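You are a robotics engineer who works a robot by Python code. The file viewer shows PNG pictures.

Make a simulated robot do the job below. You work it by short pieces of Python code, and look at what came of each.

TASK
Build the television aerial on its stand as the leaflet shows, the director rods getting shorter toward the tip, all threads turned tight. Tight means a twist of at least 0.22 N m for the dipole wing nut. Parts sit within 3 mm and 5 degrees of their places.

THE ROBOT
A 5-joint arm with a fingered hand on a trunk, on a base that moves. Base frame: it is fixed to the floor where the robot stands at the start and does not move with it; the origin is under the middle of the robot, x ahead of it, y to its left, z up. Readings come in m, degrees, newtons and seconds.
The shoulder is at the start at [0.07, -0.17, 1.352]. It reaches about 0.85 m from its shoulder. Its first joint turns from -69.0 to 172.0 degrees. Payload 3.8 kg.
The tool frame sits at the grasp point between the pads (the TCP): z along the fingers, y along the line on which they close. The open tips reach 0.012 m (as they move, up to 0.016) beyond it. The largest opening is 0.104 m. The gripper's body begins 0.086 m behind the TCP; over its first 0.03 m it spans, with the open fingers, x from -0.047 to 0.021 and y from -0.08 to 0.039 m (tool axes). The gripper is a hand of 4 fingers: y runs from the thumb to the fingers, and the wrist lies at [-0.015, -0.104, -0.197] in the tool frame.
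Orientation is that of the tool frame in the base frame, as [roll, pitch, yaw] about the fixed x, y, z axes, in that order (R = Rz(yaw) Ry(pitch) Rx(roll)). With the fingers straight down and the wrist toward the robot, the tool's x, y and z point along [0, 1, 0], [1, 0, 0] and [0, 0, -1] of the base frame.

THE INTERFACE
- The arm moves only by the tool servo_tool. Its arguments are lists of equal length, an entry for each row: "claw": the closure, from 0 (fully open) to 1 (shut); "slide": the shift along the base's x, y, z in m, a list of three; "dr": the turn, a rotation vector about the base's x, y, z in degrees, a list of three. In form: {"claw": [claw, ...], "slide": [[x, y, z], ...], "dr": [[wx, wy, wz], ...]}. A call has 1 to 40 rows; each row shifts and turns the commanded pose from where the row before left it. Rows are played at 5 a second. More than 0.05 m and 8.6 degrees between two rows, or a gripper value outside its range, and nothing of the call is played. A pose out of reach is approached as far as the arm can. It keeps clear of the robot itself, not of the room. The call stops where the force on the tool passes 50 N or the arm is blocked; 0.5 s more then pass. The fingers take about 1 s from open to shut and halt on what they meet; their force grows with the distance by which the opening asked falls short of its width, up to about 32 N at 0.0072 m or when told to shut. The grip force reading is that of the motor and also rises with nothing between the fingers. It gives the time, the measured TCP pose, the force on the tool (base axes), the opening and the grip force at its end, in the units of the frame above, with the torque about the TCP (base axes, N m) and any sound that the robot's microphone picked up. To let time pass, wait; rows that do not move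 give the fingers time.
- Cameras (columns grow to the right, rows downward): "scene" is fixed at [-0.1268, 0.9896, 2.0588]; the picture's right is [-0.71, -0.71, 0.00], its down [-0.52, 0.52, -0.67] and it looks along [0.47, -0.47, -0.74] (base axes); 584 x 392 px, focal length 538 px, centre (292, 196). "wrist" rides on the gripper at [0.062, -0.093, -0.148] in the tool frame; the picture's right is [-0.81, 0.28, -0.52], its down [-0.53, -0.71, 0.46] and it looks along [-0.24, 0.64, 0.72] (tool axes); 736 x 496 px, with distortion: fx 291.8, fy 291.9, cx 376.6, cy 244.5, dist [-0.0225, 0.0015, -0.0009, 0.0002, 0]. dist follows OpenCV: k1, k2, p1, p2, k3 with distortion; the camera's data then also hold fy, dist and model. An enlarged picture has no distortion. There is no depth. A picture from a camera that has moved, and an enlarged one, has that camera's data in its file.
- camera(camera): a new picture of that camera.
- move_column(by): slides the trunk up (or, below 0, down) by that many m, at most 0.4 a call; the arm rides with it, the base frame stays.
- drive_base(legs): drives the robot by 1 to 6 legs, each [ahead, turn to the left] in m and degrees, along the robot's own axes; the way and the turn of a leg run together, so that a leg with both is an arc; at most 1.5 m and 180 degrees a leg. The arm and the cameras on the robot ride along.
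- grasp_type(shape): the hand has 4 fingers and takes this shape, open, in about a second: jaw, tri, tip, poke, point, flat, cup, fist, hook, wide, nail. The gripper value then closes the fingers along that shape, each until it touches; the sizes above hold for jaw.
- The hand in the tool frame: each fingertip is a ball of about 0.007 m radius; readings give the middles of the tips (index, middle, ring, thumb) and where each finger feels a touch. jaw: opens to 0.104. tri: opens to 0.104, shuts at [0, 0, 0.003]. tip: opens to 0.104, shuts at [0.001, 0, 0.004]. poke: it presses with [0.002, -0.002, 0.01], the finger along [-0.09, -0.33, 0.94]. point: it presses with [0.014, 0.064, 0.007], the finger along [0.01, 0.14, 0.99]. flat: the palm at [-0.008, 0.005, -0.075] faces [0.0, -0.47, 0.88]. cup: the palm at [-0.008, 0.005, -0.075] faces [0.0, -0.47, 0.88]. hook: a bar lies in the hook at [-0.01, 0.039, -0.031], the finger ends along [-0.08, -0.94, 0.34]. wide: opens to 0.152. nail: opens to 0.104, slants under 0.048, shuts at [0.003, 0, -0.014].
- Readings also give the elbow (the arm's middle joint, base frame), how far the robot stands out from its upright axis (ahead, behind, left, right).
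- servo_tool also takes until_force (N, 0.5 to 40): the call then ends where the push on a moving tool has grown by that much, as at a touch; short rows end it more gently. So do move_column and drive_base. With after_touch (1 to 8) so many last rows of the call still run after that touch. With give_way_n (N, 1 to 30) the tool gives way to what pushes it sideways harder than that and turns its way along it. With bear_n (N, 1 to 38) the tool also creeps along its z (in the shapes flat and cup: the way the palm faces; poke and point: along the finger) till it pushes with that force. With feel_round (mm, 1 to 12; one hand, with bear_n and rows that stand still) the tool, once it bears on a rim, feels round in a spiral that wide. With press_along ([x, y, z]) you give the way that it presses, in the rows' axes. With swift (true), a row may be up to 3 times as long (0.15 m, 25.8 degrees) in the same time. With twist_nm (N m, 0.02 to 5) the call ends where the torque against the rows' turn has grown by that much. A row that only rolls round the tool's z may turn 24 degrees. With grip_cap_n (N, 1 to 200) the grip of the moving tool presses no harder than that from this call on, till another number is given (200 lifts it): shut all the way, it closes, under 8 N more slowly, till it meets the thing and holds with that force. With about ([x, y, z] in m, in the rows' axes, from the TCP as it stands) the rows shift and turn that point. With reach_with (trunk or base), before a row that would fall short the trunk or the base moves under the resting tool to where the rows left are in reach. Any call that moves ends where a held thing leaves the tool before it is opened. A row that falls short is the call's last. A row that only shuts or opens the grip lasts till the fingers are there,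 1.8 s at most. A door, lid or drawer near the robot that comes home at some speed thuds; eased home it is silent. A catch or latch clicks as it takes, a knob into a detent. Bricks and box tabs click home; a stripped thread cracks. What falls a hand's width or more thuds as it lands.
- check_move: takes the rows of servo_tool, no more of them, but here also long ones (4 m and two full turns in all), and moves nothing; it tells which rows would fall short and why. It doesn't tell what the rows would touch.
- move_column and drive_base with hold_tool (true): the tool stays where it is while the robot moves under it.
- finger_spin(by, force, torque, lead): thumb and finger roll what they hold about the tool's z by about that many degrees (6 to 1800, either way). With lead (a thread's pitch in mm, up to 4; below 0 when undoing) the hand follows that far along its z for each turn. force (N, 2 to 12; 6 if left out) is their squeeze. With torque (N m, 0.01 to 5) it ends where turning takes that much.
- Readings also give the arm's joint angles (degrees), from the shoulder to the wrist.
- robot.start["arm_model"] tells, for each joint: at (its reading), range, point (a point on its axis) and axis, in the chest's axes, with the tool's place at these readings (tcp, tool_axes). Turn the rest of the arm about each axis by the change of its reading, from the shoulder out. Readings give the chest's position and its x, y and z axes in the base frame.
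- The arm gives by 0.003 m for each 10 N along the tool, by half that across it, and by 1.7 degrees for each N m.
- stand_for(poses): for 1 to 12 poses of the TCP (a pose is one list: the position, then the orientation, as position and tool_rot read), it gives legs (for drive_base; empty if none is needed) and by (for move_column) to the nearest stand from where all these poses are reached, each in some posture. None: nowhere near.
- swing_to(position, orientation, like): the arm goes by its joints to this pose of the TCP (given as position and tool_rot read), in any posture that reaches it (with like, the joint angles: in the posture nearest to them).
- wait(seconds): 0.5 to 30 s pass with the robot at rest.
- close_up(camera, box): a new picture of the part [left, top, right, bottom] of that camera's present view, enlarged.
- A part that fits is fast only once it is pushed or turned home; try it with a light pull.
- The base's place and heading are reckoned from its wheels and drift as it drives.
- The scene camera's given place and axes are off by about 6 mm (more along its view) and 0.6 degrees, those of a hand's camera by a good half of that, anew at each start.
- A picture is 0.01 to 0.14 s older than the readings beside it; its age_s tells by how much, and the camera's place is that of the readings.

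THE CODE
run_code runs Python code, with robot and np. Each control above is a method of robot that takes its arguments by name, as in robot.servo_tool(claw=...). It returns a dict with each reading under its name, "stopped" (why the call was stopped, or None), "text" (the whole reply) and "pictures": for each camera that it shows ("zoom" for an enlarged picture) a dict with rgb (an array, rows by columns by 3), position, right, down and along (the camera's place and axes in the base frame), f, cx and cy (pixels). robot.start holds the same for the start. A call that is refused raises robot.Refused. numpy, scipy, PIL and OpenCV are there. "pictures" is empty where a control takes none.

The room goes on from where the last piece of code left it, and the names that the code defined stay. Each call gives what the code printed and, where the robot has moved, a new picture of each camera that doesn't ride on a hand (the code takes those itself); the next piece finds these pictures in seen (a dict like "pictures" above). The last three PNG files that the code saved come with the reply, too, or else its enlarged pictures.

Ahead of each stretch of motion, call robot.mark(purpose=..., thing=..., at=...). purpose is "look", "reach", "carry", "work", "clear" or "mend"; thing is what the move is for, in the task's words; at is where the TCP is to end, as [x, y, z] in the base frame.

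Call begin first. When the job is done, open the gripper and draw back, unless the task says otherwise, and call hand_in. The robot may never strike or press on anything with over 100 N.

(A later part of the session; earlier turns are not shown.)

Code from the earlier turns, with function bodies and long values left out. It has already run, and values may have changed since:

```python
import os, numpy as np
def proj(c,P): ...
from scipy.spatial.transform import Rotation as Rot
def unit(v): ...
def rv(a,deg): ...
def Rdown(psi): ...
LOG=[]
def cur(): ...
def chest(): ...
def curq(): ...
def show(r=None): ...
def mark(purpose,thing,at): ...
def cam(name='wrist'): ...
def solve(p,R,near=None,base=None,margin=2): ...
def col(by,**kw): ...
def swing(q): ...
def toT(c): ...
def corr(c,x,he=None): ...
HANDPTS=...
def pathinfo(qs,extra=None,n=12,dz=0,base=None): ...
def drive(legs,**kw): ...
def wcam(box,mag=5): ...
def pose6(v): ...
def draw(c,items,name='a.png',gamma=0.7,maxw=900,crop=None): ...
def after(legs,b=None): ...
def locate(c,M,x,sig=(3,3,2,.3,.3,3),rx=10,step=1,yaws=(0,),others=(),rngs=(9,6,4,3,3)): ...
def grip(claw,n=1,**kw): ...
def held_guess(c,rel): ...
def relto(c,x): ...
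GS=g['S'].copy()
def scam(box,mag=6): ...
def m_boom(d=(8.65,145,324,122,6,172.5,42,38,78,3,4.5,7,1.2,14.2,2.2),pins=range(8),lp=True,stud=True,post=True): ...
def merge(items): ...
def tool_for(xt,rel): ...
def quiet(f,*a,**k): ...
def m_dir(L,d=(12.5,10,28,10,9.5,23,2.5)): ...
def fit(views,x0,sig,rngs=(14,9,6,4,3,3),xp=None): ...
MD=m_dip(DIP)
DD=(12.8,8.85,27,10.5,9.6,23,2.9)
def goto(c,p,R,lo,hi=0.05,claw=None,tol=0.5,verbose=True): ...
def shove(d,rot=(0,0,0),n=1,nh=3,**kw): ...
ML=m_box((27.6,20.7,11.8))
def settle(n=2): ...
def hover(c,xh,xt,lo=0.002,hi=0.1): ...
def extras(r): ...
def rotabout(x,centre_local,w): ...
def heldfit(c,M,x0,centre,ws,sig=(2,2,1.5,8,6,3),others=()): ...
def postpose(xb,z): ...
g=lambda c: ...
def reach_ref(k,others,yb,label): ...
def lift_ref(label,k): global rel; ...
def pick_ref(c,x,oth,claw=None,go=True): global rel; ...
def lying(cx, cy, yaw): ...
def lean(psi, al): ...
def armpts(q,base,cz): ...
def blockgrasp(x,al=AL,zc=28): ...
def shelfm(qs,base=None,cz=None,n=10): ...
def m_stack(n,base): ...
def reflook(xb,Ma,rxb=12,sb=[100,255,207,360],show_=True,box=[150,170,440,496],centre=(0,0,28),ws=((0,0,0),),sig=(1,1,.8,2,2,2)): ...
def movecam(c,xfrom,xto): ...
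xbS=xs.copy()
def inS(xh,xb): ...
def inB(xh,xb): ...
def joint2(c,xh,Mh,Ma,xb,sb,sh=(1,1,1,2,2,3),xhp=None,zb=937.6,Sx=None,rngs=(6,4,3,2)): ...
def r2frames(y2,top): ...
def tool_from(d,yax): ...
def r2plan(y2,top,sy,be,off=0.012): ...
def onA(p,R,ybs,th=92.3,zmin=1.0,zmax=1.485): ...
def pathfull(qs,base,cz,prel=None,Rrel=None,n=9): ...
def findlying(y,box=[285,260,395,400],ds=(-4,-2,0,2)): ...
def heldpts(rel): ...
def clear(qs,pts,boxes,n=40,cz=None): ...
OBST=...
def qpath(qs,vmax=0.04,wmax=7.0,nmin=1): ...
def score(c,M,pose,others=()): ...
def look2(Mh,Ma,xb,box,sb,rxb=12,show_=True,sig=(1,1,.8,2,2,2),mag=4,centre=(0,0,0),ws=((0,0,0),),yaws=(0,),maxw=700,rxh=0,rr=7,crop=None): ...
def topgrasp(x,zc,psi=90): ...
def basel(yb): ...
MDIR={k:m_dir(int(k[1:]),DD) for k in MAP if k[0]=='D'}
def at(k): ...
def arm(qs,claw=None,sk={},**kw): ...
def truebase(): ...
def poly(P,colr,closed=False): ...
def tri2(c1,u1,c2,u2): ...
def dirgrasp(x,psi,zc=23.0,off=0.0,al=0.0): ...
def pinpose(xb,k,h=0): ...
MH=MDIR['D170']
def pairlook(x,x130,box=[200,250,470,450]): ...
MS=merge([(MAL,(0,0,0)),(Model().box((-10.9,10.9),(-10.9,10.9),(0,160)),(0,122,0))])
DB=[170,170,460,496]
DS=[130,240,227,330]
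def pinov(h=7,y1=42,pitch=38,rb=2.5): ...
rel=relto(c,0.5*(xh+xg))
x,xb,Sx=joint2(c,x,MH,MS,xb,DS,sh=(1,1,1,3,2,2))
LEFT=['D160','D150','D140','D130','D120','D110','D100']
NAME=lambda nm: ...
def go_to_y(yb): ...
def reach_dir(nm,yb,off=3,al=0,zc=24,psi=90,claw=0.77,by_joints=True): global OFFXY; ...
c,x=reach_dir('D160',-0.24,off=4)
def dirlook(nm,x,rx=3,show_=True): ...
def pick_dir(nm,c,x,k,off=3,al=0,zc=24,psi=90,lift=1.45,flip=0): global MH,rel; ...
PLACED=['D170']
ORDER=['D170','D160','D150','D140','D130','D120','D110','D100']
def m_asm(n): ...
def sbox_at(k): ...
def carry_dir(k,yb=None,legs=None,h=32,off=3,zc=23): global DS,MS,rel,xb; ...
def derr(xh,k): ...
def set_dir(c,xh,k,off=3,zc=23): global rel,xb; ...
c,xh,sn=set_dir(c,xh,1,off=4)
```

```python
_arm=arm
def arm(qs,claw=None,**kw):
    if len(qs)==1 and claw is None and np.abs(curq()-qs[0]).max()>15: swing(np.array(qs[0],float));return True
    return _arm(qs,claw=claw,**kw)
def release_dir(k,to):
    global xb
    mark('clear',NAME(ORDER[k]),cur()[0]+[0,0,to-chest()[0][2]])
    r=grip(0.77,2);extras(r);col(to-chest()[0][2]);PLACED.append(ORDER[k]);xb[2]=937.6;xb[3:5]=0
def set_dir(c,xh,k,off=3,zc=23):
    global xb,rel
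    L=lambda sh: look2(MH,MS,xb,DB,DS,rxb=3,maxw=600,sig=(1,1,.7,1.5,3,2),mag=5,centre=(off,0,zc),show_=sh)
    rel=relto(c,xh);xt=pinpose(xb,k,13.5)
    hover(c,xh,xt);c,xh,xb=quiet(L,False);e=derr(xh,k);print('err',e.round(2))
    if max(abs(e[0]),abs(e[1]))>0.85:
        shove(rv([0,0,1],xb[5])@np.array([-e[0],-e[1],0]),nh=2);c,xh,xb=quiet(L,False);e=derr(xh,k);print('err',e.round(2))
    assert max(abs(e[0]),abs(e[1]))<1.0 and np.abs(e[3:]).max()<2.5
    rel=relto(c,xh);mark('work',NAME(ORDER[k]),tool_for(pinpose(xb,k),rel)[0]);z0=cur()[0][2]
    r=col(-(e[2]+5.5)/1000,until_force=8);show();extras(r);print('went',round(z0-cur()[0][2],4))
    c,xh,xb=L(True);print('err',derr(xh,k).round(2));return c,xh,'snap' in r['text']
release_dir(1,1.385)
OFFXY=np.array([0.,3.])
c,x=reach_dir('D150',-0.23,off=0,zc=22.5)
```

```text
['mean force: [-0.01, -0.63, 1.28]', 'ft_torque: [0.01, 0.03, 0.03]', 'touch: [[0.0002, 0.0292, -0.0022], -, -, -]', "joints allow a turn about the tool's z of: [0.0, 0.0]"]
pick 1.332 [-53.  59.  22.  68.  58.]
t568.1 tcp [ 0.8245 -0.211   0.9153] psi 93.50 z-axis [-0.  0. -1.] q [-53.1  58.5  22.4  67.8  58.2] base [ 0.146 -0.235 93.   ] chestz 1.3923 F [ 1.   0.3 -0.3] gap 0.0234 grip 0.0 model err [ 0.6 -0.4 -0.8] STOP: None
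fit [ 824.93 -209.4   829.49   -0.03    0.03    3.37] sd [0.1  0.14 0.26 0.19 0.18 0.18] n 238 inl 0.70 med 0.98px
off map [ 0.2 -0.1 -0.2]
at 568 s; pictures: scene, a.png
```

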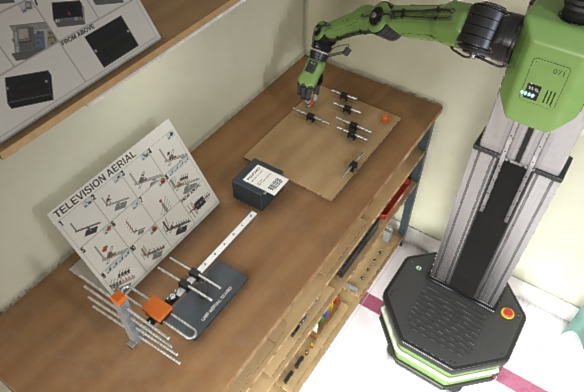

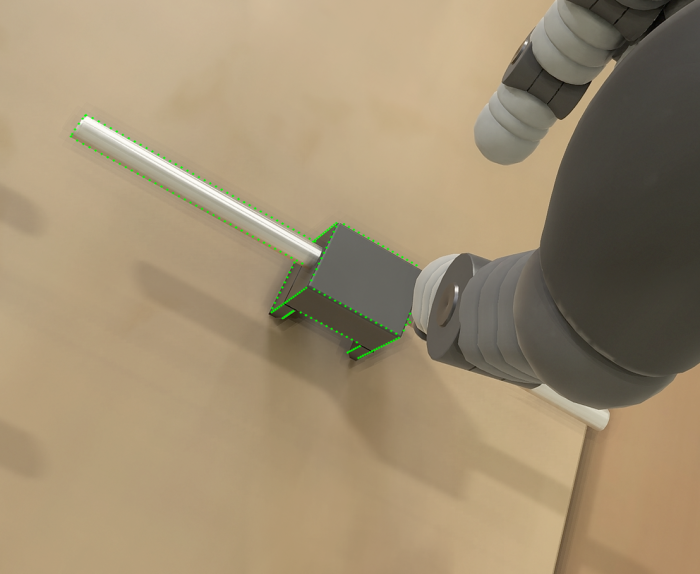

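```python
def pick_dir(nm,c,x,k,off=3,al=0,zc=23.5,psi=90,lift=1.45,flip=0):
    global rel,MH
    MH=MDIR[nm]
    pp,Rp=dirgrasp(x,psi,zc,off,al);R0_=Rdown(x[5]+psi);e=R0_.T@(pp-c['tool'][0])*1000;ang=np.degrees(Rot.from_matrix(Rp@c['tool'][1].T).magnitude())
    h=e[2]/1000 if (abs(e[0])<2 and abs(e[1])<1 and ang<1.2) else goto(c,pp,Rp,lo=0.025,hi=0.09)
    col(-h+0.0135);settle(1)
    c,x=quiet(dirlook,nm,x,show_=False);pp,Rp=dirgrasp(x,psi,zc,off,al);e=R0_.T@(pp-c['tool'][0])*1000
    t=np.array(LOG[-1]['fingertips'])*1000;cl=(t[0,1]-e[1]-15.85,e[1]-t[3,1]-15.85);print('to go',e.round(1),'clearance',np.round(cl,1))
    if min(cl)<1.0 or abs(e[0])>3 or abs(e[1])>1.6:
        shove(R0_@np.array([e[0],e[1],0]),nh=2);c,x=quiet(dirlook,nm,x,show_=False);pp,Rp=dirgrasp(x,psi,zc,off,al);e=R0_.T@(pp-c['tool'][0])*1000;print('to go',e.round(1))
        assert abs(e[0])<3 and abs(e[1])<1.7
    col(-e[2]/1000)
    c,x=dirlook(nm,x,rx=2,show_=False);pp,Rp=dirgrasp(x,psi,zc,off,al);e=R0_.T@(pp-c['tool'][0])*1000;print('left',e.round(1))
    assert -2.5<e[2]<1.4,e
    xs_=x.copy();xs_[5]+=flip;rel=relto(c,xs_)
    r=grip(1.0,2,grip_cap_n=14);extras(r)
    assert sum(t is not None for t in LOG[-1].get('touch',[]))>=2 and LOG[-1]['finger_gap']>0.011
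    LEFT.remove(nm);mark('carry',NAME(nm),tool_for(pinpose(xb,k),rel)[0])
    r=col(lift-chest()[0][2]);show();assert r['stopped'] is None
    c=wcam([170,190,440,420],5);xg=held_guess(c,rel)
    xh=heldfit(c,MH,xg,(off,0,zc),[(0,0,0),(0,-2,0),(0,2,0),(0,0,2),(0,0,-2)],sig=(1,1,.7,2,4,3));draw(c,[(MH,pose6(xh),())],maxw=500,name='c.png');print('guess',xg.round(1))
    assert np.abs(xh-xg)[:3].max()<2.5 and np.abs(xh-xg)[3:].max()<5
    rel=relto(c,xh);return c,xh
c,xh=pick_dir('D150',c,x,2,off=0,lift=1.395)
c,xh=carry_dir(2,-0.095,off=0)
```

```text
goto d [ -1.4   1.4 -59.9] rot [-0.   -0.01 -0.04] dz -2.8 pre 0.0 resid 0.00 q [-53.  58.  23.  67.  58.] every row is in reach
to go [ 1.1 -3.9 11. ] clearance [ 8.1 -0.7]
to go [-1.   0.7 12.9]
fit [ 825.19 -210.1   829.25    0.02    0.03    2.61] sd [0.15 0.32 0.44 0.2  0.17 0.26] n 137 inl 0.87 med 0.42px
left [-0.6  1.3  0.6]
['mean force: [-0.08, 0.19, 0.12]', 'ft_torque: [0.0, -0.02, 0.0]', 'touch: [[0.0011, 0.0077, 0.0036], -, -, [0.0, -0.0094, 0.0015]]', "joints allow a turn about the tool's z of: [0.0, 0.0]"]
t575.2 tcp [ 0.8216 -0.212   0.9122] psi 93.50 z-axis [-0.0036  0.0015 -1.    ] q [-53.2  58.3  22.8  67.7  58. ] base [ 0.146 -0.235 93.   ] chestz 1.3926 F [-0.2 -0.1  0.2] gap 0.0162 grip 14.4 model err [-0.2 -0.2  0.4] STOP: None
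held [ 822.18 -210.89  882.96    2.21    1.63    5.21] [0.14 0.32 0.41 0.67 0.29 0.22] n 172 inl 0.85 med 0.55px
guess [ 822.7 -210.   883.1    0.     0.4    2.8]
place 1.266 [-57. 129.  69.  18. 130.]
clearance 0.025 0.057
t582.4 tcp [0.6339 0.5076 0.9879] psi 91.25 z-axis [ 0.0235 -0.0379 -0.999 ] q [-57.  128.9  69.   18.1 129.8] base [ 0.14  -0.091 93.2  ] chestz 1.2682 F [-0.7  0.7 -1.7] gap 0.0153 grip 14.3 model err [0.7 1.1 1.2] STOP: None
held [636.29 509.72 960.07  -0.68   0.76   3.32] [0.14 0.27 0.34 0.66 0.29 0.21] n 169 inl 0.86 med 0.49px
fit [627.91 622.41 937.09  -0.03   0.23   3.35] sd [0.04 0.1  0.11 0.09 0.11 0.03] n 880 inl 0.90 med 0.42px
scene shift along ray 0.0
joint [627.92 622.52 936.96   0.03   0.21   3.37 636.17 509.12 960.59  -1.48   0.59   2.61] sd [0.09 0.23 0.21 0.58 0.22 0.16] n 1260 inl 0.93 med 0.41px
in boom frame [   1.47 -113.67   23.69   -1.51    0.38   -0.77]
at 582 s; pictures: scene, c.png, a.png, b.png
```

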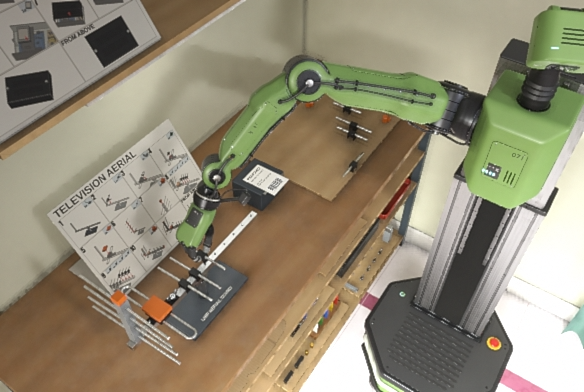

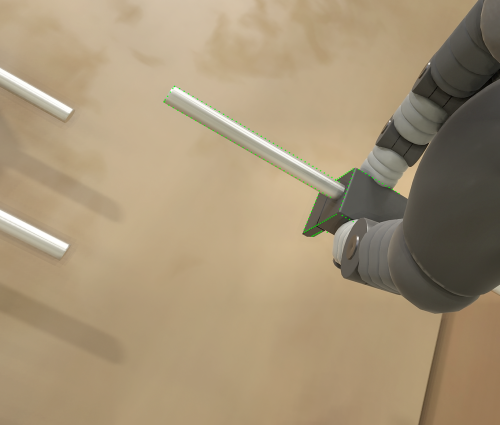

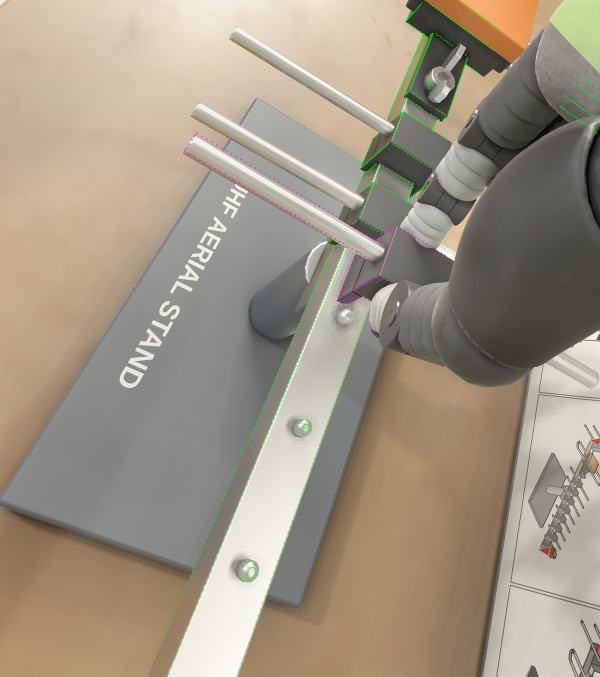

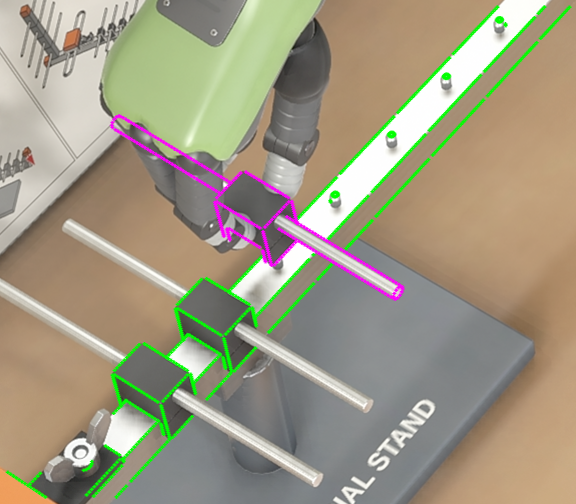

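```python
c,xh,sn=set_dir(c,xh,2,off=0);print(sn)
```

```text
goto d [ -1.5  -5.1 -20.7] rot [ 1.5  -0.51  0.76] dz -2.7 pre 0.0 resid 0.00 q [-55. 127.  72.  15. 127.] every row is in reach
err [ 0.79 -0.64 12.06  0.79 -0.56  0.57]
t586.2 tcp [0.6335 0.5029 0.953 ] psi 91.98 z-axis [ 0.0353 -0.011  -0.9993] q [-55.5 127.5  71.7  15.4 127.3] base [ 0.14  -0.091 93.2  ] chestz 1.2327 F [-0.2 -2.7  6.3] gap 0.0154 grip 14.2 model err [-1.   0.3  0.5] STOP: None
['ft_torque: [-0.02, -0.01, 0.04]', 'touch: [[0.0007, 0.0092, 0.004], -, -, [-0.0003, -0.0083, 0.0024]]', 'heard: snap']
went 0.0135
held [634.98 503.39 926.27   0.54  -0.03   3.6 ] [0.14 0.29 0.35 0.64 0.29 0.22] n 171 inl 0.89 med 0.43px
fit [628.34 620.87 937.34   0.19   0.2    3.22] sd [0.07 0.09 0.16 0.12 0.11 0.05] n 582 inl 0.91 med 0.35px
scene shift along ray 1.0
joint [628.37 620.9  937.21   0.14   0.2    3.21 635.16 503.8  925.82   0.72  -0.11   3.61] sd [0.1  0.26 0.23 0.62 0.19 0.13] n 955 inl 0.92 med 0.37px
in boom frame [   0.26 -117.32  -11.09    0.57   -0.31    0.4 ]
err [ 0.2   0.57 -0.39  0.57 -0.31  0.4 ]
True
at 586 s; pictures: scene, a.png, b.png
```

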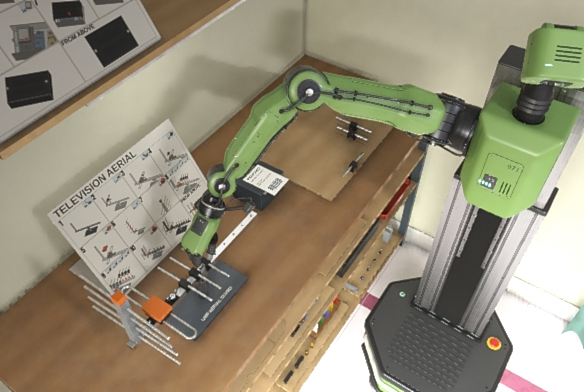

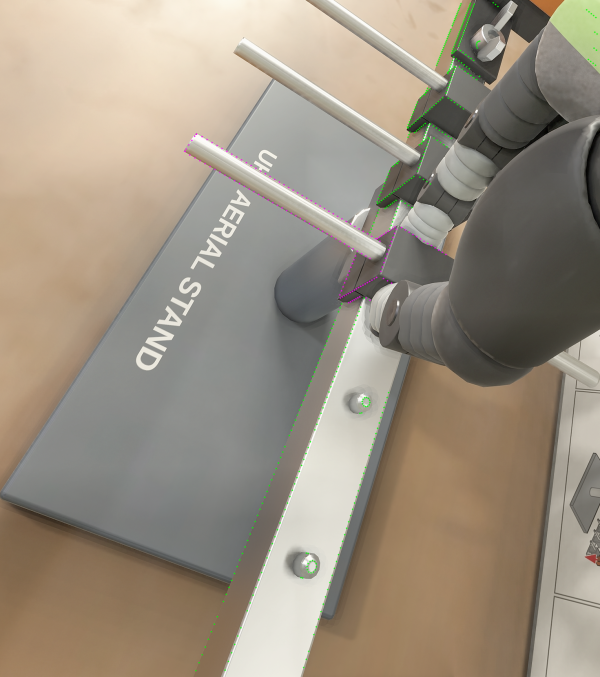

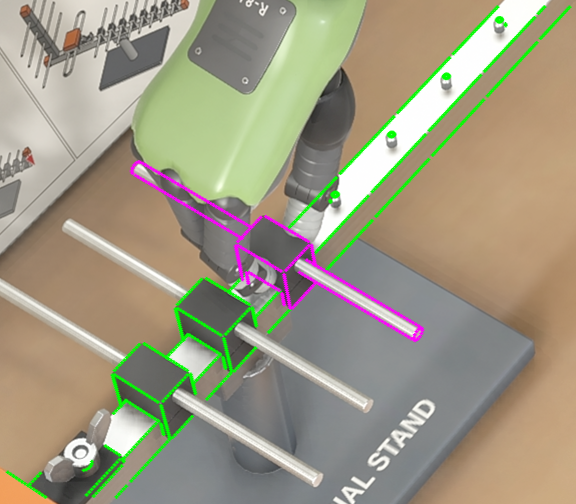

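```python
release_dir(2,1.46)
OFFXY=np.array([0.,-2.])
pp,Rp=dirgrasp(at('D140'),90,23.5,3,0);pt,Rt=dirgrasp(pinpose(xb,3),90,23.5,3,0);pt[2]+=0.0976
f=lambda p,R,ybs:[(yb,round(z,2),q.round(0).astype(int).tolist()) for yb in ybs for z,q,E in solve(p,R,base=basel(yb),near=curq(),margin=3)[:1]]
print(pp,f(pp,Rp,(chest()[0][1],-0.11,-0.13)));print(pt,f(pt,Rt,(chest()[0][1],-0.11,-0.13)))
```

```text
['mean force: [-0.11, -1.08, 1.31]', 'ft_torque: [-0.01, 0.01, 0.01]', 'touch: [[0.0019, 0.0273, -0.0029], -, -, -]', "joints allow a turn about the tool's z of: [0.0, 0.0]"]
[ 0.6861 -0.2609  0.8566] [(np.float64(-0.08949065752158289), np.float64(1.38), [-53, 38, 6, 84, 38]), (-0.11, np.float64(1.4), [-53, 38, 13, 77, 38]), (-0.13, np.float64(1.42), [-53, 38, 18, 72, 38])]
[0.6401 0.4653 0.9542] [(np.float64(-0.08949065752158289), np.float64(1.26), [-53, 120, 77, 13, 120]), (-0.11, np.float64(1.24), [-53, 123, 73, 17, 123]), (-0.13, np.float64(1.21), [-53, 126, 70, 20, 126])]
at 591 s; pictures: scene
```

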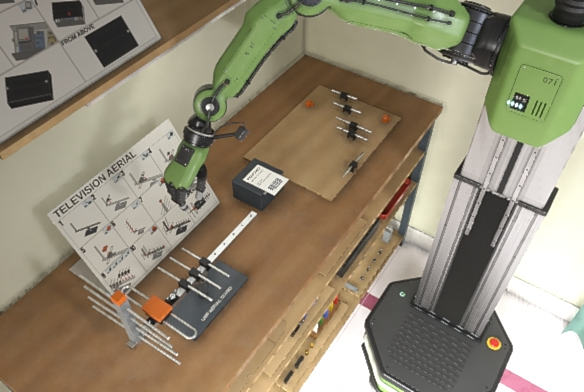

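```python
c,x=reach_dir('D140',-0.125,off=3,zc=23.5)
```

```text
pick 1.423 [-53.  38.  20.  70.  38.]
t597.6 tcp [ 0.6843 -0.262   0.9158] psi 93.20 z-axis [-0.0019  0.0034 -1.    ] q [-53.   37.9  19.9  70.1  38. ] base [ 0.145 -0.135 93.1  ] chestz 1.4837 F [-0.1  0.5 -0.5] gap 0.0245 grip 0.0 model err [-0.8 -1.2 -0.6] STOP: None
fit [ 678.88 -261.72  829.43   -0.08    0.02    2.94] sd [0.11 0.15 0.28 0.19 0.18 0.19] n 217 inl 0.83 med 0.62px
off map [-4.2 -0.6 -0.3]
at 598 s; pictures: scene, a.png
```

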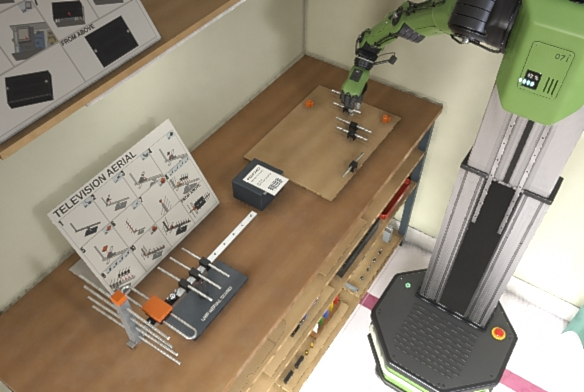

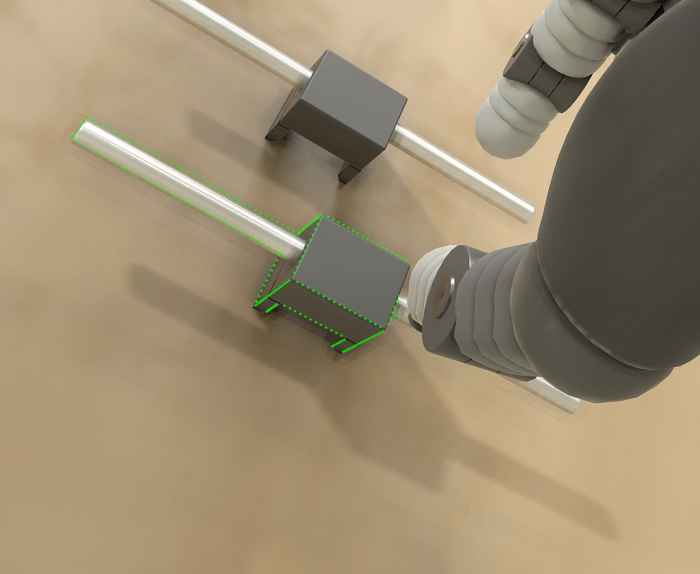

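```python
c,xh=pick_dir('D140',c,x,3,off=3,lift=1.484)
c,xh=carry_dir(3,None,off=3)
```

```text
to go [ 1.8 -0.8 14.1] clearance [4.6 3.1]
fit [ 679.2  -261.84  829.48   -0.06    0.01    2.93] sd [0.13 0.28 0.45 0.19 0.16 0.24] n 136 inl 0.86 med 0.28px
left [ 2.4 -0.5 -1.6]
['mean force: [0.15, -0.08, 0.12]', 'ft_torque: [-0.03, 0.02, 0.0]', 'touch: [[0.0012, 0.0076, 0.0044], -, -, [0.0004, -0.0104, 0.003]]', "joints allow a turn about the tool's z of: [0.0, 0.0]"]
t602.8 tcp [ 0.683  -0.2628  0.9159] psi 93.10 z-axis [-0.0017 -0.0001 -1.    ] q [-53.   38.   19.9  70.3  38.1] base [ 0.145 -0.135 93.1  ] chestz 1.4826 F [-0.8  0.8  0.1] gap 0.013 grip 13.5 model err [ 0.6  1.6 -1.1] STOP: None
held [ 680.43 -262.17  888.96   -1.2    -0.42    3.7 ] [0.15 0.33 0.51 0.51 0.27 0.24] n 146 inl 0.85 med 0.27px
guess [ 679.8 -261.5  889.3   -0.1    0.1    3. ]
place 1.226 [-52. 127.  68.  22. 127.]
clearance 0.031 0.062
t610.3 tcp [0.6414 0.4658 0.9857] psi 92.59 z-axis [-0.013   0.0169 -0.9998] q [-51.9 126.9  68.4  21.7 127.5] base [ 0.145 -0.135 93.1  ] chestz 1.2286 F [-0.  -0.2 -0.6] gap 0.0128 grip 14.3 model err [-0.7  0.4  0. ] STOP: None
held [639.44 466.29 959.49  -0.31  -0.59   2.47] [0.26 0.53 0.61 1.   0.51 0.44] n 62 inl 0.71 med 0.79px
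fit [628.92 621.61 937.37  -0.54   0.36   3.14] sd [0.05 0.17 0.15 0.08 0.11 0.03] n 911 inl 0.89 med 0.31px
scene shift along ray -2.5
joint [628.95 621.89 937.12  -0.55   0.39   3.15 638.88 465.2  960.66  -0.61  -0.13   2.46] sd [0.17 0.36 0.29 0.89 0.36 0.28] n 1130 inl 0.90 med 0.35px
in boom frame [   1.16 -157.22   22.05   -0.06   -0.52   -0.69]
at 610 s; pictures: scene, c.png, a.png, b.png
```

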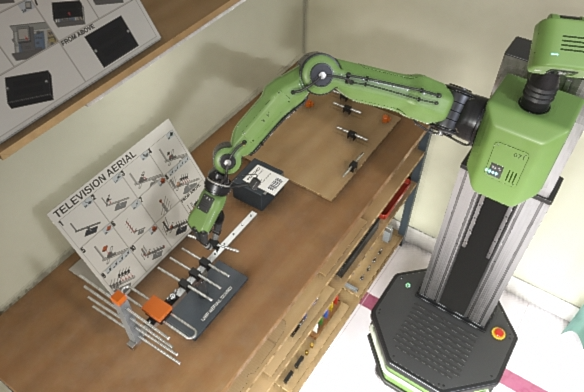

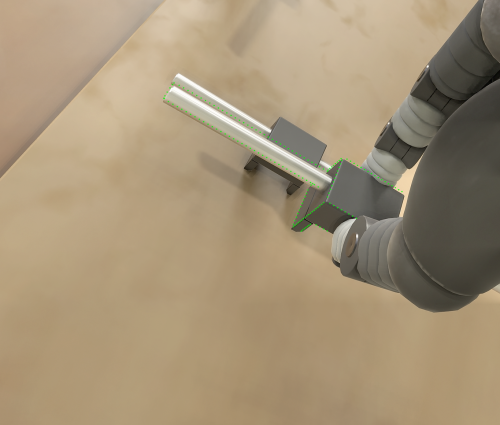

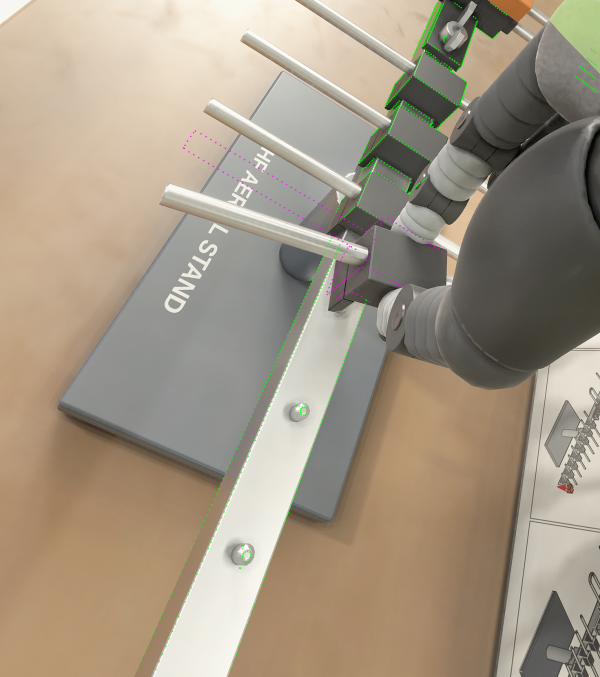

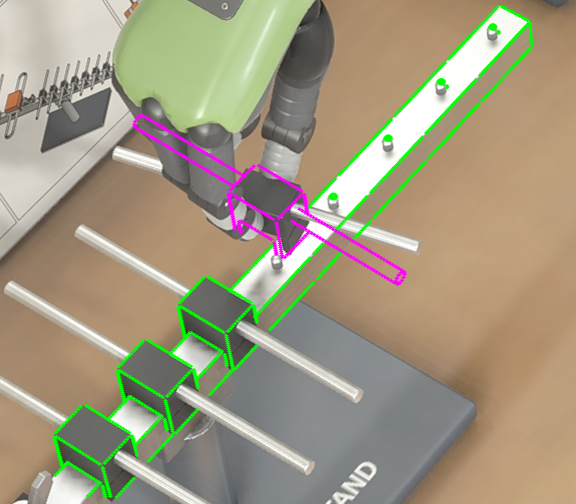

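```python
for l in LOG[-7:]: print(l['clock'],l['finger_gap'],l['gripper_force'],l['fingertips'][0],l['fingertips'][3],l.get('touch'))
c,xh,xb=look2(MH,MS,xb,DB,DS,rxb=3,maxw=700,sig=(3,3,2,5,8,8),mag=5,centre=(0,0,23),ws=[(0,p_,y_) for y_ in(9,12,15,18) for p_ in(-5,0,5)])
print(derr(xh,3).round(2),relto(c,xh)[0])
```

```text
599.1 0.0245 0.0 [-0.0003, 0.0196, 0.0044] [0.0002, -0.0198, 0.0023] None
600.0 0.0245 0.1 [-0.0003, 0.0196, 0.0044] [0.0002, -0.0198, 0.0023] None
601.5 0.0129 14.1 [0.0006, 0.013, 0.0036] [-0.0003, -0.015, 0.0025] [[0.0012, 0.0076, 0.0044], None, None, [0.0004, -0.0104, 0.003]]
602.8 0.013 13.5 [0.0006, 0.013, 0.0036] [-0.0002, -0.0142, 0.0027] [[-0.0001, 0.0073, 0.0046], None, None, [0.0, -0.0102, 0.0034]]
606.6 0.013 14.0 [0.0006, 0.013, 0.0036] [-0.0002, -0.0142, 0.0027] [[0.0001, 0.0081, 0.0042], None, None, [0.0005, -0.0099, 0.0032]]
610.0 0.0128 13.7 [0.0031, 0.0121, 0.0037] [-0.0016, -0.0144, 0.0019] [[0.0033, 0.0085, 0.0034], None, None, [-0.0007, -0.0089, 0.003]]
610.3 0.0128 14.3 [0.0031, 0.0121, 0.0037] [-0.0016, -0.0144, 0.0019] [[0.0023, 0.0087, 0.0042], None, None, [-0.0005, -0.0086, 0.0034]]
held [639.37 465.56 958.37  -0.77   0.59  16.59] [0.14 0.28 0.35 0.62 0.28 0.2 ] n 194 inl 0.77 med 0.55px
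fit [628.93 621.71 937.32  -0.54   0.36   3.14] sd [0.05 0.15 0.14 0.08 0.11 0.02] n 950 inl 0.87 med 0.32px
scene shift along ray -1.0
joint [628.95 621.9  937.12  -0.53   0.36   3.15 639.42 464.69 958.95  -2.15   0.59  16.59] sd [0.09 0.21 0.22 0.48 0.18 0.13] n 1379 inl 0.91 med 0.40px
in boom frame [   1.68 -157.75   20.38   -1.72    0.12   13.44]
[ 1.63 -1.43 31.07 -1.72  0.12 13.44] [ 0.0043 -0.0027  0.0262]
at 610 s; pictures: a.png, b.png
```

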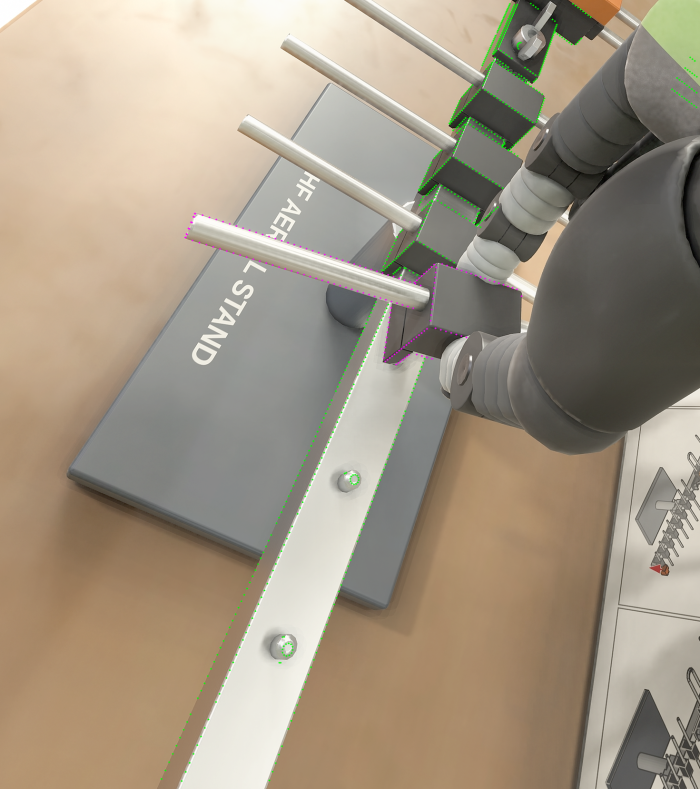

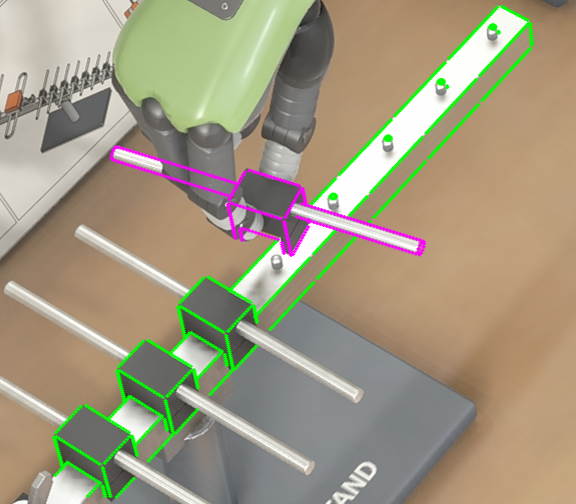

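```python
rel=relto(c,xh);pt,Rt=tool_for(pinpose(xb,3,13.5),rel);print(curq(),chest()[0][2],[(round(z,3),q.round(0)) for z,q,E in solve(pt,Rt,near=curq(),margin=3)[:2]])
z,q,E=solve(pt,Rt,near=curq(),margin=3)[0];c0,C=chest();pathinfo([curq(),q],n=5)
```

```text
[-51.9 126.9  68.4  21.7 127.5] 1.2286 [(np.float64(1.258), array([-57., 128.,  74.,   5., 139.])), (np.float64(0.824), array([117.,  35.,  24., -99., -23.]))]
q[-52. 127.  68.  22. 128.] tcp [0.641 0.466 0.986] tilt 1 psi 93 handmin 0.974
q[-53. 127.  70.  17. 130.] tcp [0.641 0.467 0.973] tilt 1 psi 89 handmin 0.961
q[-55. 127.  71.  13. 133.] tcp [0.641 0.468 0.961] tilt 2 psi 86 handmin 0.949
q[-56. 128.  73.   9. 136.] tcp [0.642 0.467 0.949] tilt 3 psi 82 handmin 0.936
q[-57. 128.  74.   5. 139.] tcp [0.642 0.466 0.938] tilt 3 psi 79 handmin 0.924
at 610 s; pictures: none, as the robot has not moved
```

```python
hover(c,xh,pinpose(xb,3,14),lo=0.004);show();print(LOG[-1]['fingertips'])
c,xh,xb=look2(MH,MS,xb,DB,DS,rxb=3,maxw=700,sig=(2,2,1,3,5,5),mag=5,centre=(0,0,23),ws=[(0,0,y_) for y_ in(-6,-3,0,3,6)])
print(derr(xh,3).round(2))
```

```text
goto d [ -1.7  -0.6 -16.8] rot [  2.3   -0.24 -13.45] dz -50.2 pre 37.4 resid 0.02 q [-57. 128.  75.   4. 139.] every row is in reach
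t614.7 tcp [0.6419 0.4645 0.967 ] psi 79.27 z-axis [ 0.0055  0.0664 -0.9978] q [-56.7 127.4  75.5   3.5 138.7] base [ 0.145 -0.135 93.1  ] chestz 1.2597 F [-0.5  0.1  0.5] gap 0.0125 grip 13.5 model err [0.2 0.2 1.4] STOP: None
[[0.0031, 0.0121, 0.0037], [-0.0079, -0.0016, -0.0582], [-0.0256, -0.0041, -0.0664], [0.0027, -0.0157, 0.0031]]
held [637.91 463.47 942.48   0.58  -2.14  -2.46] [0.24 0.44 0.44 1.09 0.6  0.44] n 69 inl 0.78 med 0.99px
fit [627.62 622.22 937.71  -0.05   0.29   3.29] sd [0.07 0.12 0.13 0.08 0.11 0.04] n 777 inl 0.89 med 0.41px
scene shift along ray 4.0
joint [627.66 621.72 937.91  -0.22  -0.18   3.14 638.8  464.49 940.58  -0.12  -3.84  -3.69] sd [0.15 0.32 0.27 0.81 0.37 0.26] n 1038 inl 0.84 med 0.64px
in boom frame [   2.52 -157.62    2.05    0.08   -3.64   -6.85]
[ 1.85 -1.55 12.72  0.08 -3.64 -6.85]
at 615 s; pictures: scene, a.png, b.png
```

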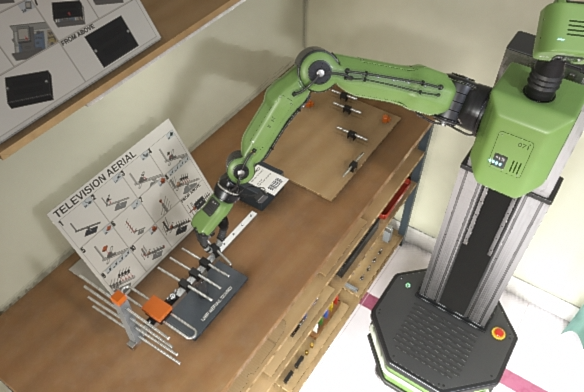

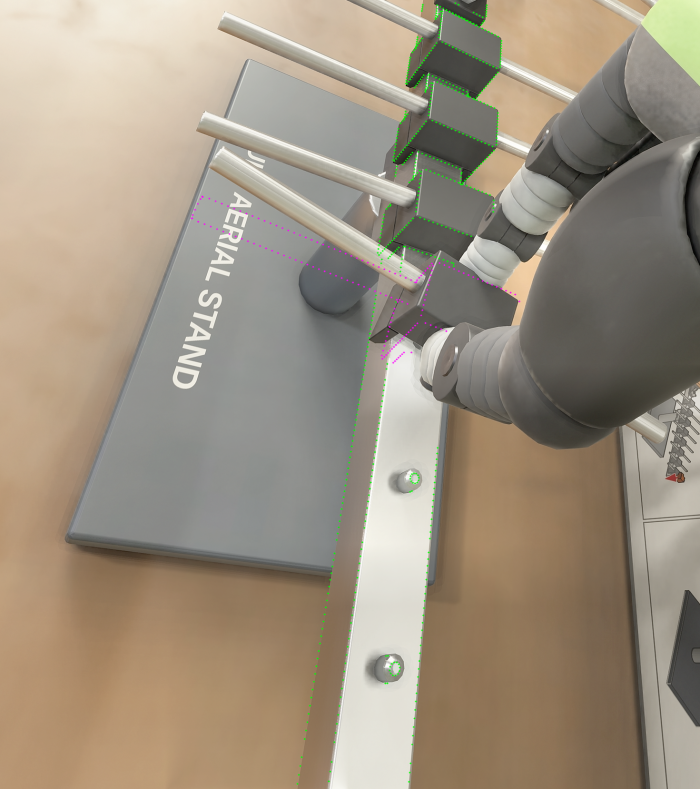

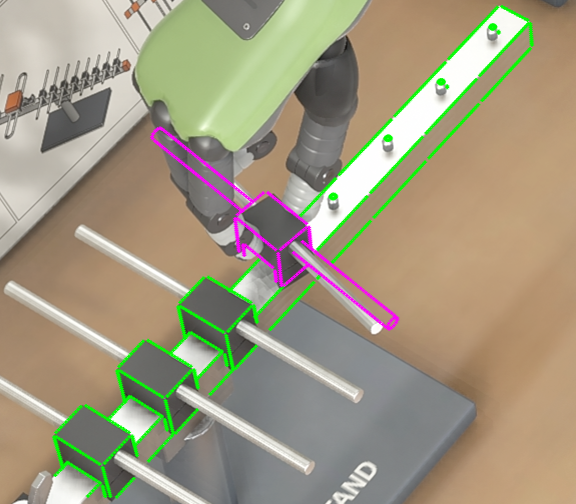

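```python
for l in LOG[-6:]: print(l['clock'],l['finger_gap'],l['gripper_force'],l['fingertips'],l.get('touch'),l['contact_force'])
c,xh,xb=look2(MH,MS,xb,DB,DS,rxb=3,maxw=700,sig=(4,4,2,5,8,10),mag=5,centre=(0,0,23),ws=[(0,p_,y_) for y_ in(-18,-15,-12,-9) for p_ in(-4,0,4)])
print(derr(xh,3).round(2),relto(c,xh)[0],Rot.from_matrix(relto(c,xh)[1]).as_euler('xyz',degrees=True))
```

```text
610.0 0.0128 13.7 [[0.0031, 0.0121, 0.0037], [-0.0079, -0.0016, -0.0582], [-0.0256, -0.0041, -0.0664], [-0.0016, -0.0144, 0.0019]] [[0.0033, 0.0085, 0.0034], None, None, [-0.0007, -0.0089, 0.003]] [0.5, 0.1, -0.9]
610.3 0.0128 14.3 [[0.0031, 0.0121, 0.0037], [-0.0079, -0.0016, -0.0582], [-0.0256, -0.0041, -0.0664], [-0.0016, -0.0144, 0.0019]] [[0.0023, 0.0087, 0.0042], None, None, [-0.0005, -0.0086, 0.0034]] [0.0, -0.2, -0.6]
611.4 0.0127 14.2 [[0.0031, 0.0121, 0.0037], [-0.0079, -0.0016, -0.0582], [-0.0256, -0.0041, -0.0664], [0.0005, -0.0145, 0.0028]] [[0.0026, 0.0078, 0.0037], None, None, [0.0007, -0.0091, 0.0024]] [0.4, -0.1, -0.4]
612.9 0.0127 13.6 [[0.0031, 0.0121, 0.0037], [-0.0079, -0.0016, -0.0582], [-0.0256, -0.0041, -0.0664], [0.0047, -0.0152, 0.0031]] [[0.0031, 0.008, 0.0045], None, None, [0.0041, -0.0097, 0.0027]] [0.4, 0.5, -0.3]
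613.6 0.0125 13.5 [[0.0031, 0.0121, 0.0037], [-0.0079, -0.0016, -0.0582], [-0.0256, -0.0041, -0.0664], [0.0027, -0.0157, 0.0031]] [[0.003, 0.0081, 0.0039], None, None, [0.0029, -0.0097, 0.0028]] [1.1, 0.1, -0.3]
614.7 0.0125 13.5 [[0.0031, 0.0121, 0.0037], [-0.0079, -0.0016, -0.0582], [-0.0256, -0.0041, -0.0664], [0.0027, -0.0157, 0.0031]] [[0.0027, 0.0087, 0.0041], None, None, [0.0036, -0.0094, 0.003]] [-0.5, 0.0, 0.5]
held [637.37 464.99 941.8    0.52   1.7  -11.24] [0.29 0.51 0.67 0.7  0.72 0.51] n 145 inl 0.82 med 0.62px
fit [627.62 622.24 937.7   -0.04   0.3    3.29] sd [0.07 0.12 0.13 0.08 0.11 0.04] n 780 inl 0.90 med 0.41px
scene shift along ray 1.0
joint [627.58 622.19 937.77  -0.04   0.33   3.3  637.29 464.5  941.9   -0.36   0.59 -11.71] sd [0.13 0.26 0.25 0.59 0.27 0.16] n 1153 inl 0.88 med 0.50px
in boom frame [   0.6  -157.99    4.03   -0.24    0.29  -15.  ]
[  0.66  -1.96  14.73  -0.24   0.29 -15.  ] [ 0.0046 -0.0025  0.027 ] [ 175.9111   -0.0166 -179.1126]
at 615 s; pictures: a.png, b.png
```

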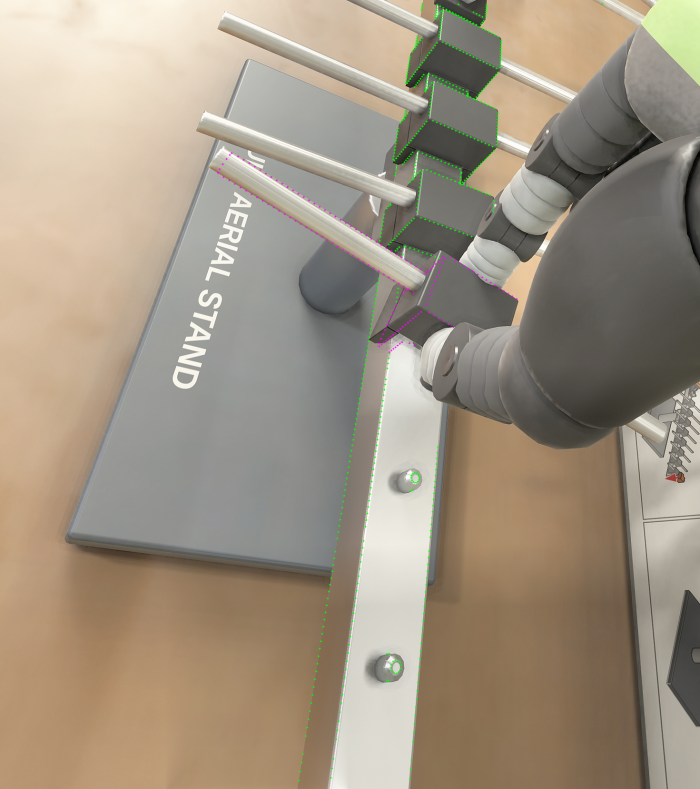

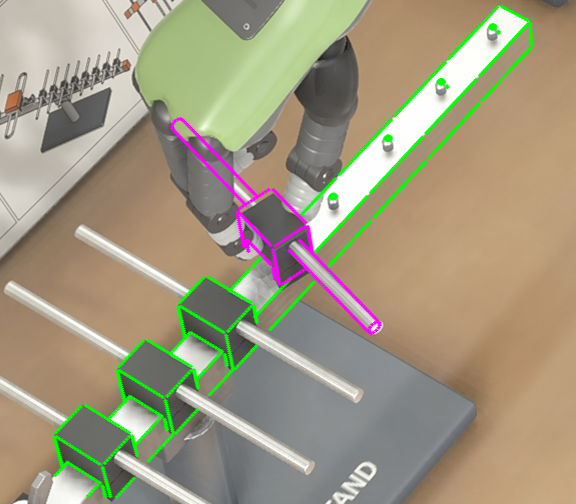

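```python
xh[3]=0.5*(xh[3]+(-3.5));rel=relto(c,xh)
hover(c,xh,pinpose(xb,3,14),lo=0.002);show()
for l in LOG[-4:]: print(l['clock'],l['finger_gap'],l['fingertips'][0],l['fingertips'][3])
c,xh,xb=look2(MH,MS,xb,DB,DS,rxb=3,maxw=700,sig=(2,2,1,4,5,8),mag=5,centre=(0,0,23),ws=[(r_,0,y_) for y_ in(-8,-4,0,4,8) for r_ in(-3,2)])
print(derr(xh,3).round(2))
```

```text
goto d [-1.1  2.3 -0.5] rot [ 1.84 -0.64 14.99] dz 65.5 pre 0.0 resid 0.00 q [-47. 124.  72.  18. 123.] every row is in reach
t618.0 tcp [0.6403 0.4651 0.9671] psi 94.00 z-axis [-0.0067  0.0956 -0.9954] q [-46.9 123.6  72.6  18.3 123. ] base [ 0.145 -0.135 93.1  ] chestz 1.1947 F [ 0.8 -0.1  0.1] gap 0.0125 grip 13.8 model err [-0.5  0.5  0. ] STOP: None
614.7 0.0125 [0.0031, 0.0121, 0.0037] [0.0027, -0.0157, 0.0031]
616.2 0.0125 [0.0031, 0.0121, 0.0037] [0.0027, -0.0157, 0.0031]
617.5 0.0125 [0.0031, 0.0121, 0.0037] [0.0027, -0.0157, 0.0031]
618.0 0.0125 [0.0031, 0.0121, 0.0037] [0.0027, -0.0157, 0.0031]
held [636.77 466.32 939.22   2.48  -3.02   0.52] [0.18 0.57 0.61 0.8  0.36 0.32] n 160 inl 0.85 med 0.78px
fit [628.06 620.62 937.26  -0.45   0.19   3.08] sd [0.05 0.16 0.13 0.08 0.11 0.03] n 741 inl 0.91 med 0.24px
scene shift along ray -3.0
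joint [628.14 621.23 936.81  -0.45   0.23   3.08 636.13 465.35 940.43   2.51  -2.49   0.88] sd [0.11 0.36 0.25 0.78 0.24 0.19] n 1087 inl 0.91 med 0.40px
in boom frame [  -0.43 -156.11    2.39    2.96   -2.7    -2.23]
[-0.95 -0.65 13.06  2.96 -2.7  -2.23]
at 618 s; pictures: scene, a.png, b.png
```

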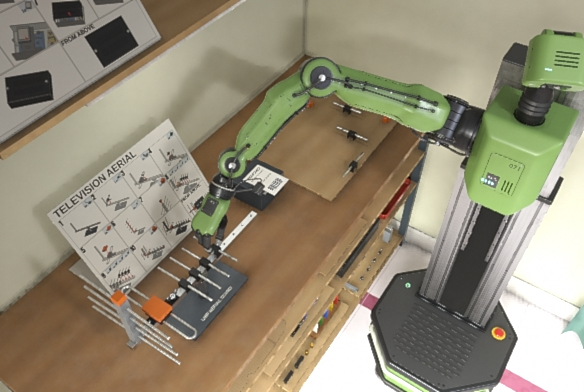

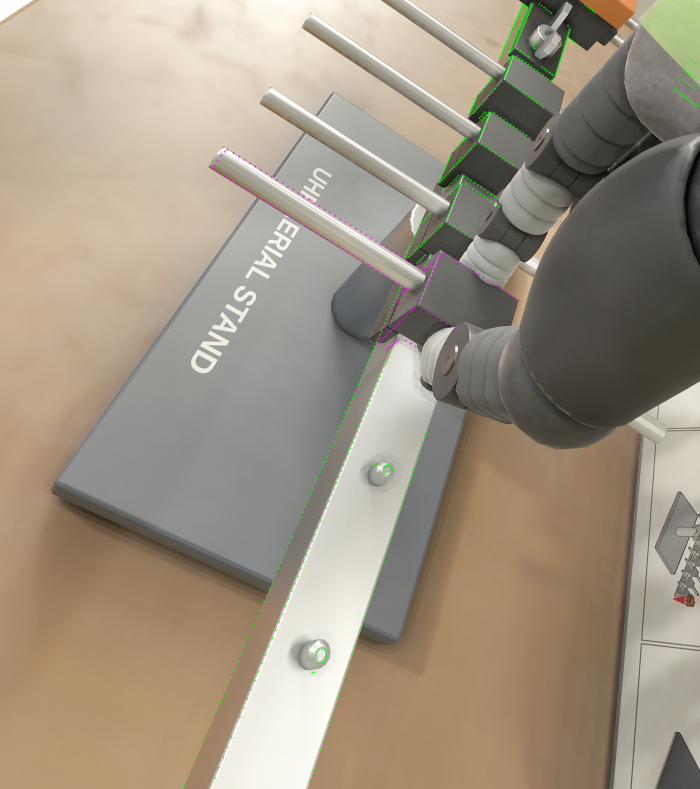

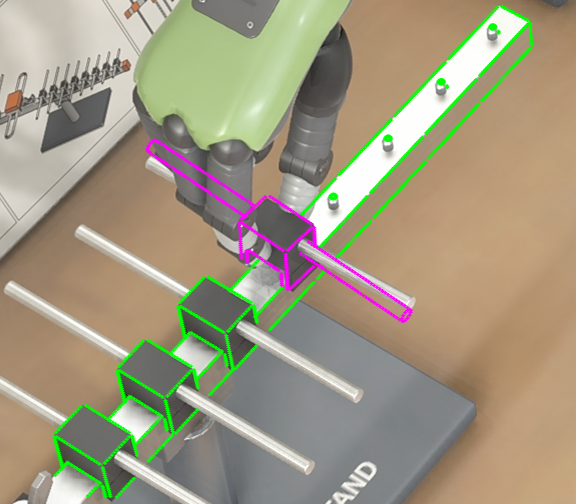

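```python
def multijoint(c,Sx,xh,xb,Mh,Ma,centre,ws,sig=(2,2,2,6,6,6),ts=(0,)):
    best=None;oa=[(Ma,pose6(xb))];os_=[(Ma,pose6(xbS))];d=np.r_[unit(xh[:3]/1000-c['position']),0,0,0]
    for w in ws:
      for t in ts:
        x0=rotabout(xh,centre,w)+t*d
        x,sd,info=fit(lambda x:[(c,Mh,pose6(x),oa),(Sx,Mh,inS(x,xb),os_)],x0,sig,rngs=(9,6,4,3))
        s1,s2=score(c,Mh,pose6(x),oa),score(Sx,Mh,inS(x,xb),os_)
        if best is None or s1+s2>best[0]: best=(s1+s2,x,sd,info,s1,s2)
    print('multi',best[1].round(2),best[2].round(2),best[3],round(best[4]),round(best[5]));return best[1]
Sx=scam(DS)
xb=locate(c,MS,np.r_[xb[:2],937.4,-0.3,0.2,xb[5]],sig=(3,3,.3,.3,.3,.7),rx=0,others=[(MH,pose6(xh))])
xh=multijoint(c,Sx,xh,xb,MH,MS,(0,0,23),[(r_,p_,y_) for r_ in(-4,0) for p_ in(0,3,6,9) for y_ in(0,3)])
draw(c,[(MH,pose6(xh),())],maxw=900,crop=(200,150,1200,750));draw(Sx,[(MH,inS(xh,xb),())],name='b.png');print(derr(xh,3).round(2))
```

```text
fit [628.09 620.66 937.16  -0.49   0.21   3.07] sd [0.05 0.16 0.13 0.08 0.1  0.03] n 745 inl 0.91 med 0.24px
multi [633.11 465.02 940.79   2.61   2.43   2.38] [0.09 0.24 0.18 0.56 0.22 0.18] n 431 inl 0.78 med 0.79px 70 152
[-2.91 -0.3  12.95  3.11  2.22 -0.67]
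at 618 s; pictures: a.png, b.png
```

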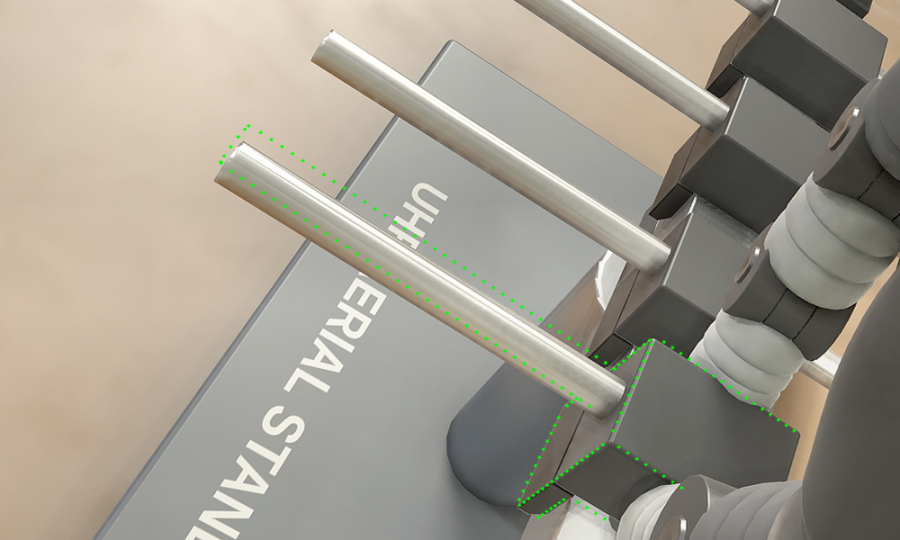

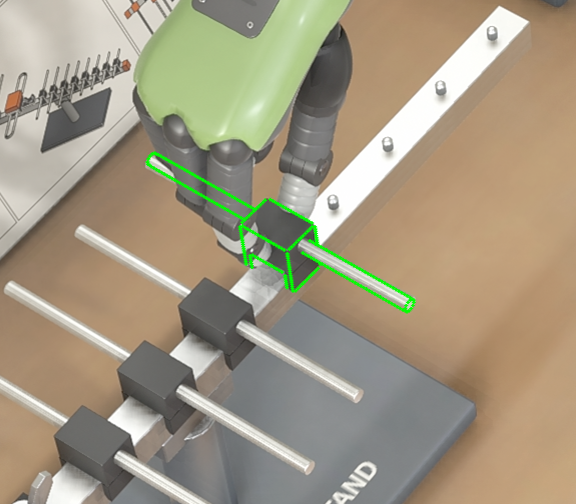

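```python
Sm=movecam(Sx,xbS,xb)
Pe,er=tri2(c,(200+227/0.9,150+163/0.9),Sm,(412,303));Pc=pose6(xh)[0]+pose6(xh)[1]@np.array([0,0,0.023]);v=pose6(xb)[1].T@(Pc-Pe)*1000;print(v,er,'yaw',np.degrees(np.arctan2(v[1],v[0])),'pitch',np.degrees(-np.arctan2(v[2],v[0])))
e=derr(xh,3);x1=rotabout(xh,(0,0,23),(0,np.degrees(-np.arctan2(v[2],v[0]))-e[4],np.degrees(np.arctan2(v[1],v[0]))-e[5]))
xh=multijoint(c,Sx,x1,xb,MH,MS,(0,0,23),[(r_,0,0) for r_ in(-6,-3,0,3)],ts=(-1,0,1))
draw(c,[(MH,pose6(xh),())],maxw=900,crop=(200,150,1200,750));draw(Sx,[(MH,inS(xh,xb),())],name='b.png');print(derr(xh,3).round(2))
```

```text
[69.3723  1.1907 -1.4133] 0.0003315245086173065 yaw 0.9833445017307643 pitch 1.1671421967060431
multi [633.23 465.17 940.62   2.65   1.95   3.69] [0.08 0.23 0.17 0.53 0.18 0.14] n 467 inl 0.82 med 0.71px 85 132
[-2.87 -0.16 12.79  3.14  1.73  0.63]
at 618 s; pictures: a.png, b.png
```

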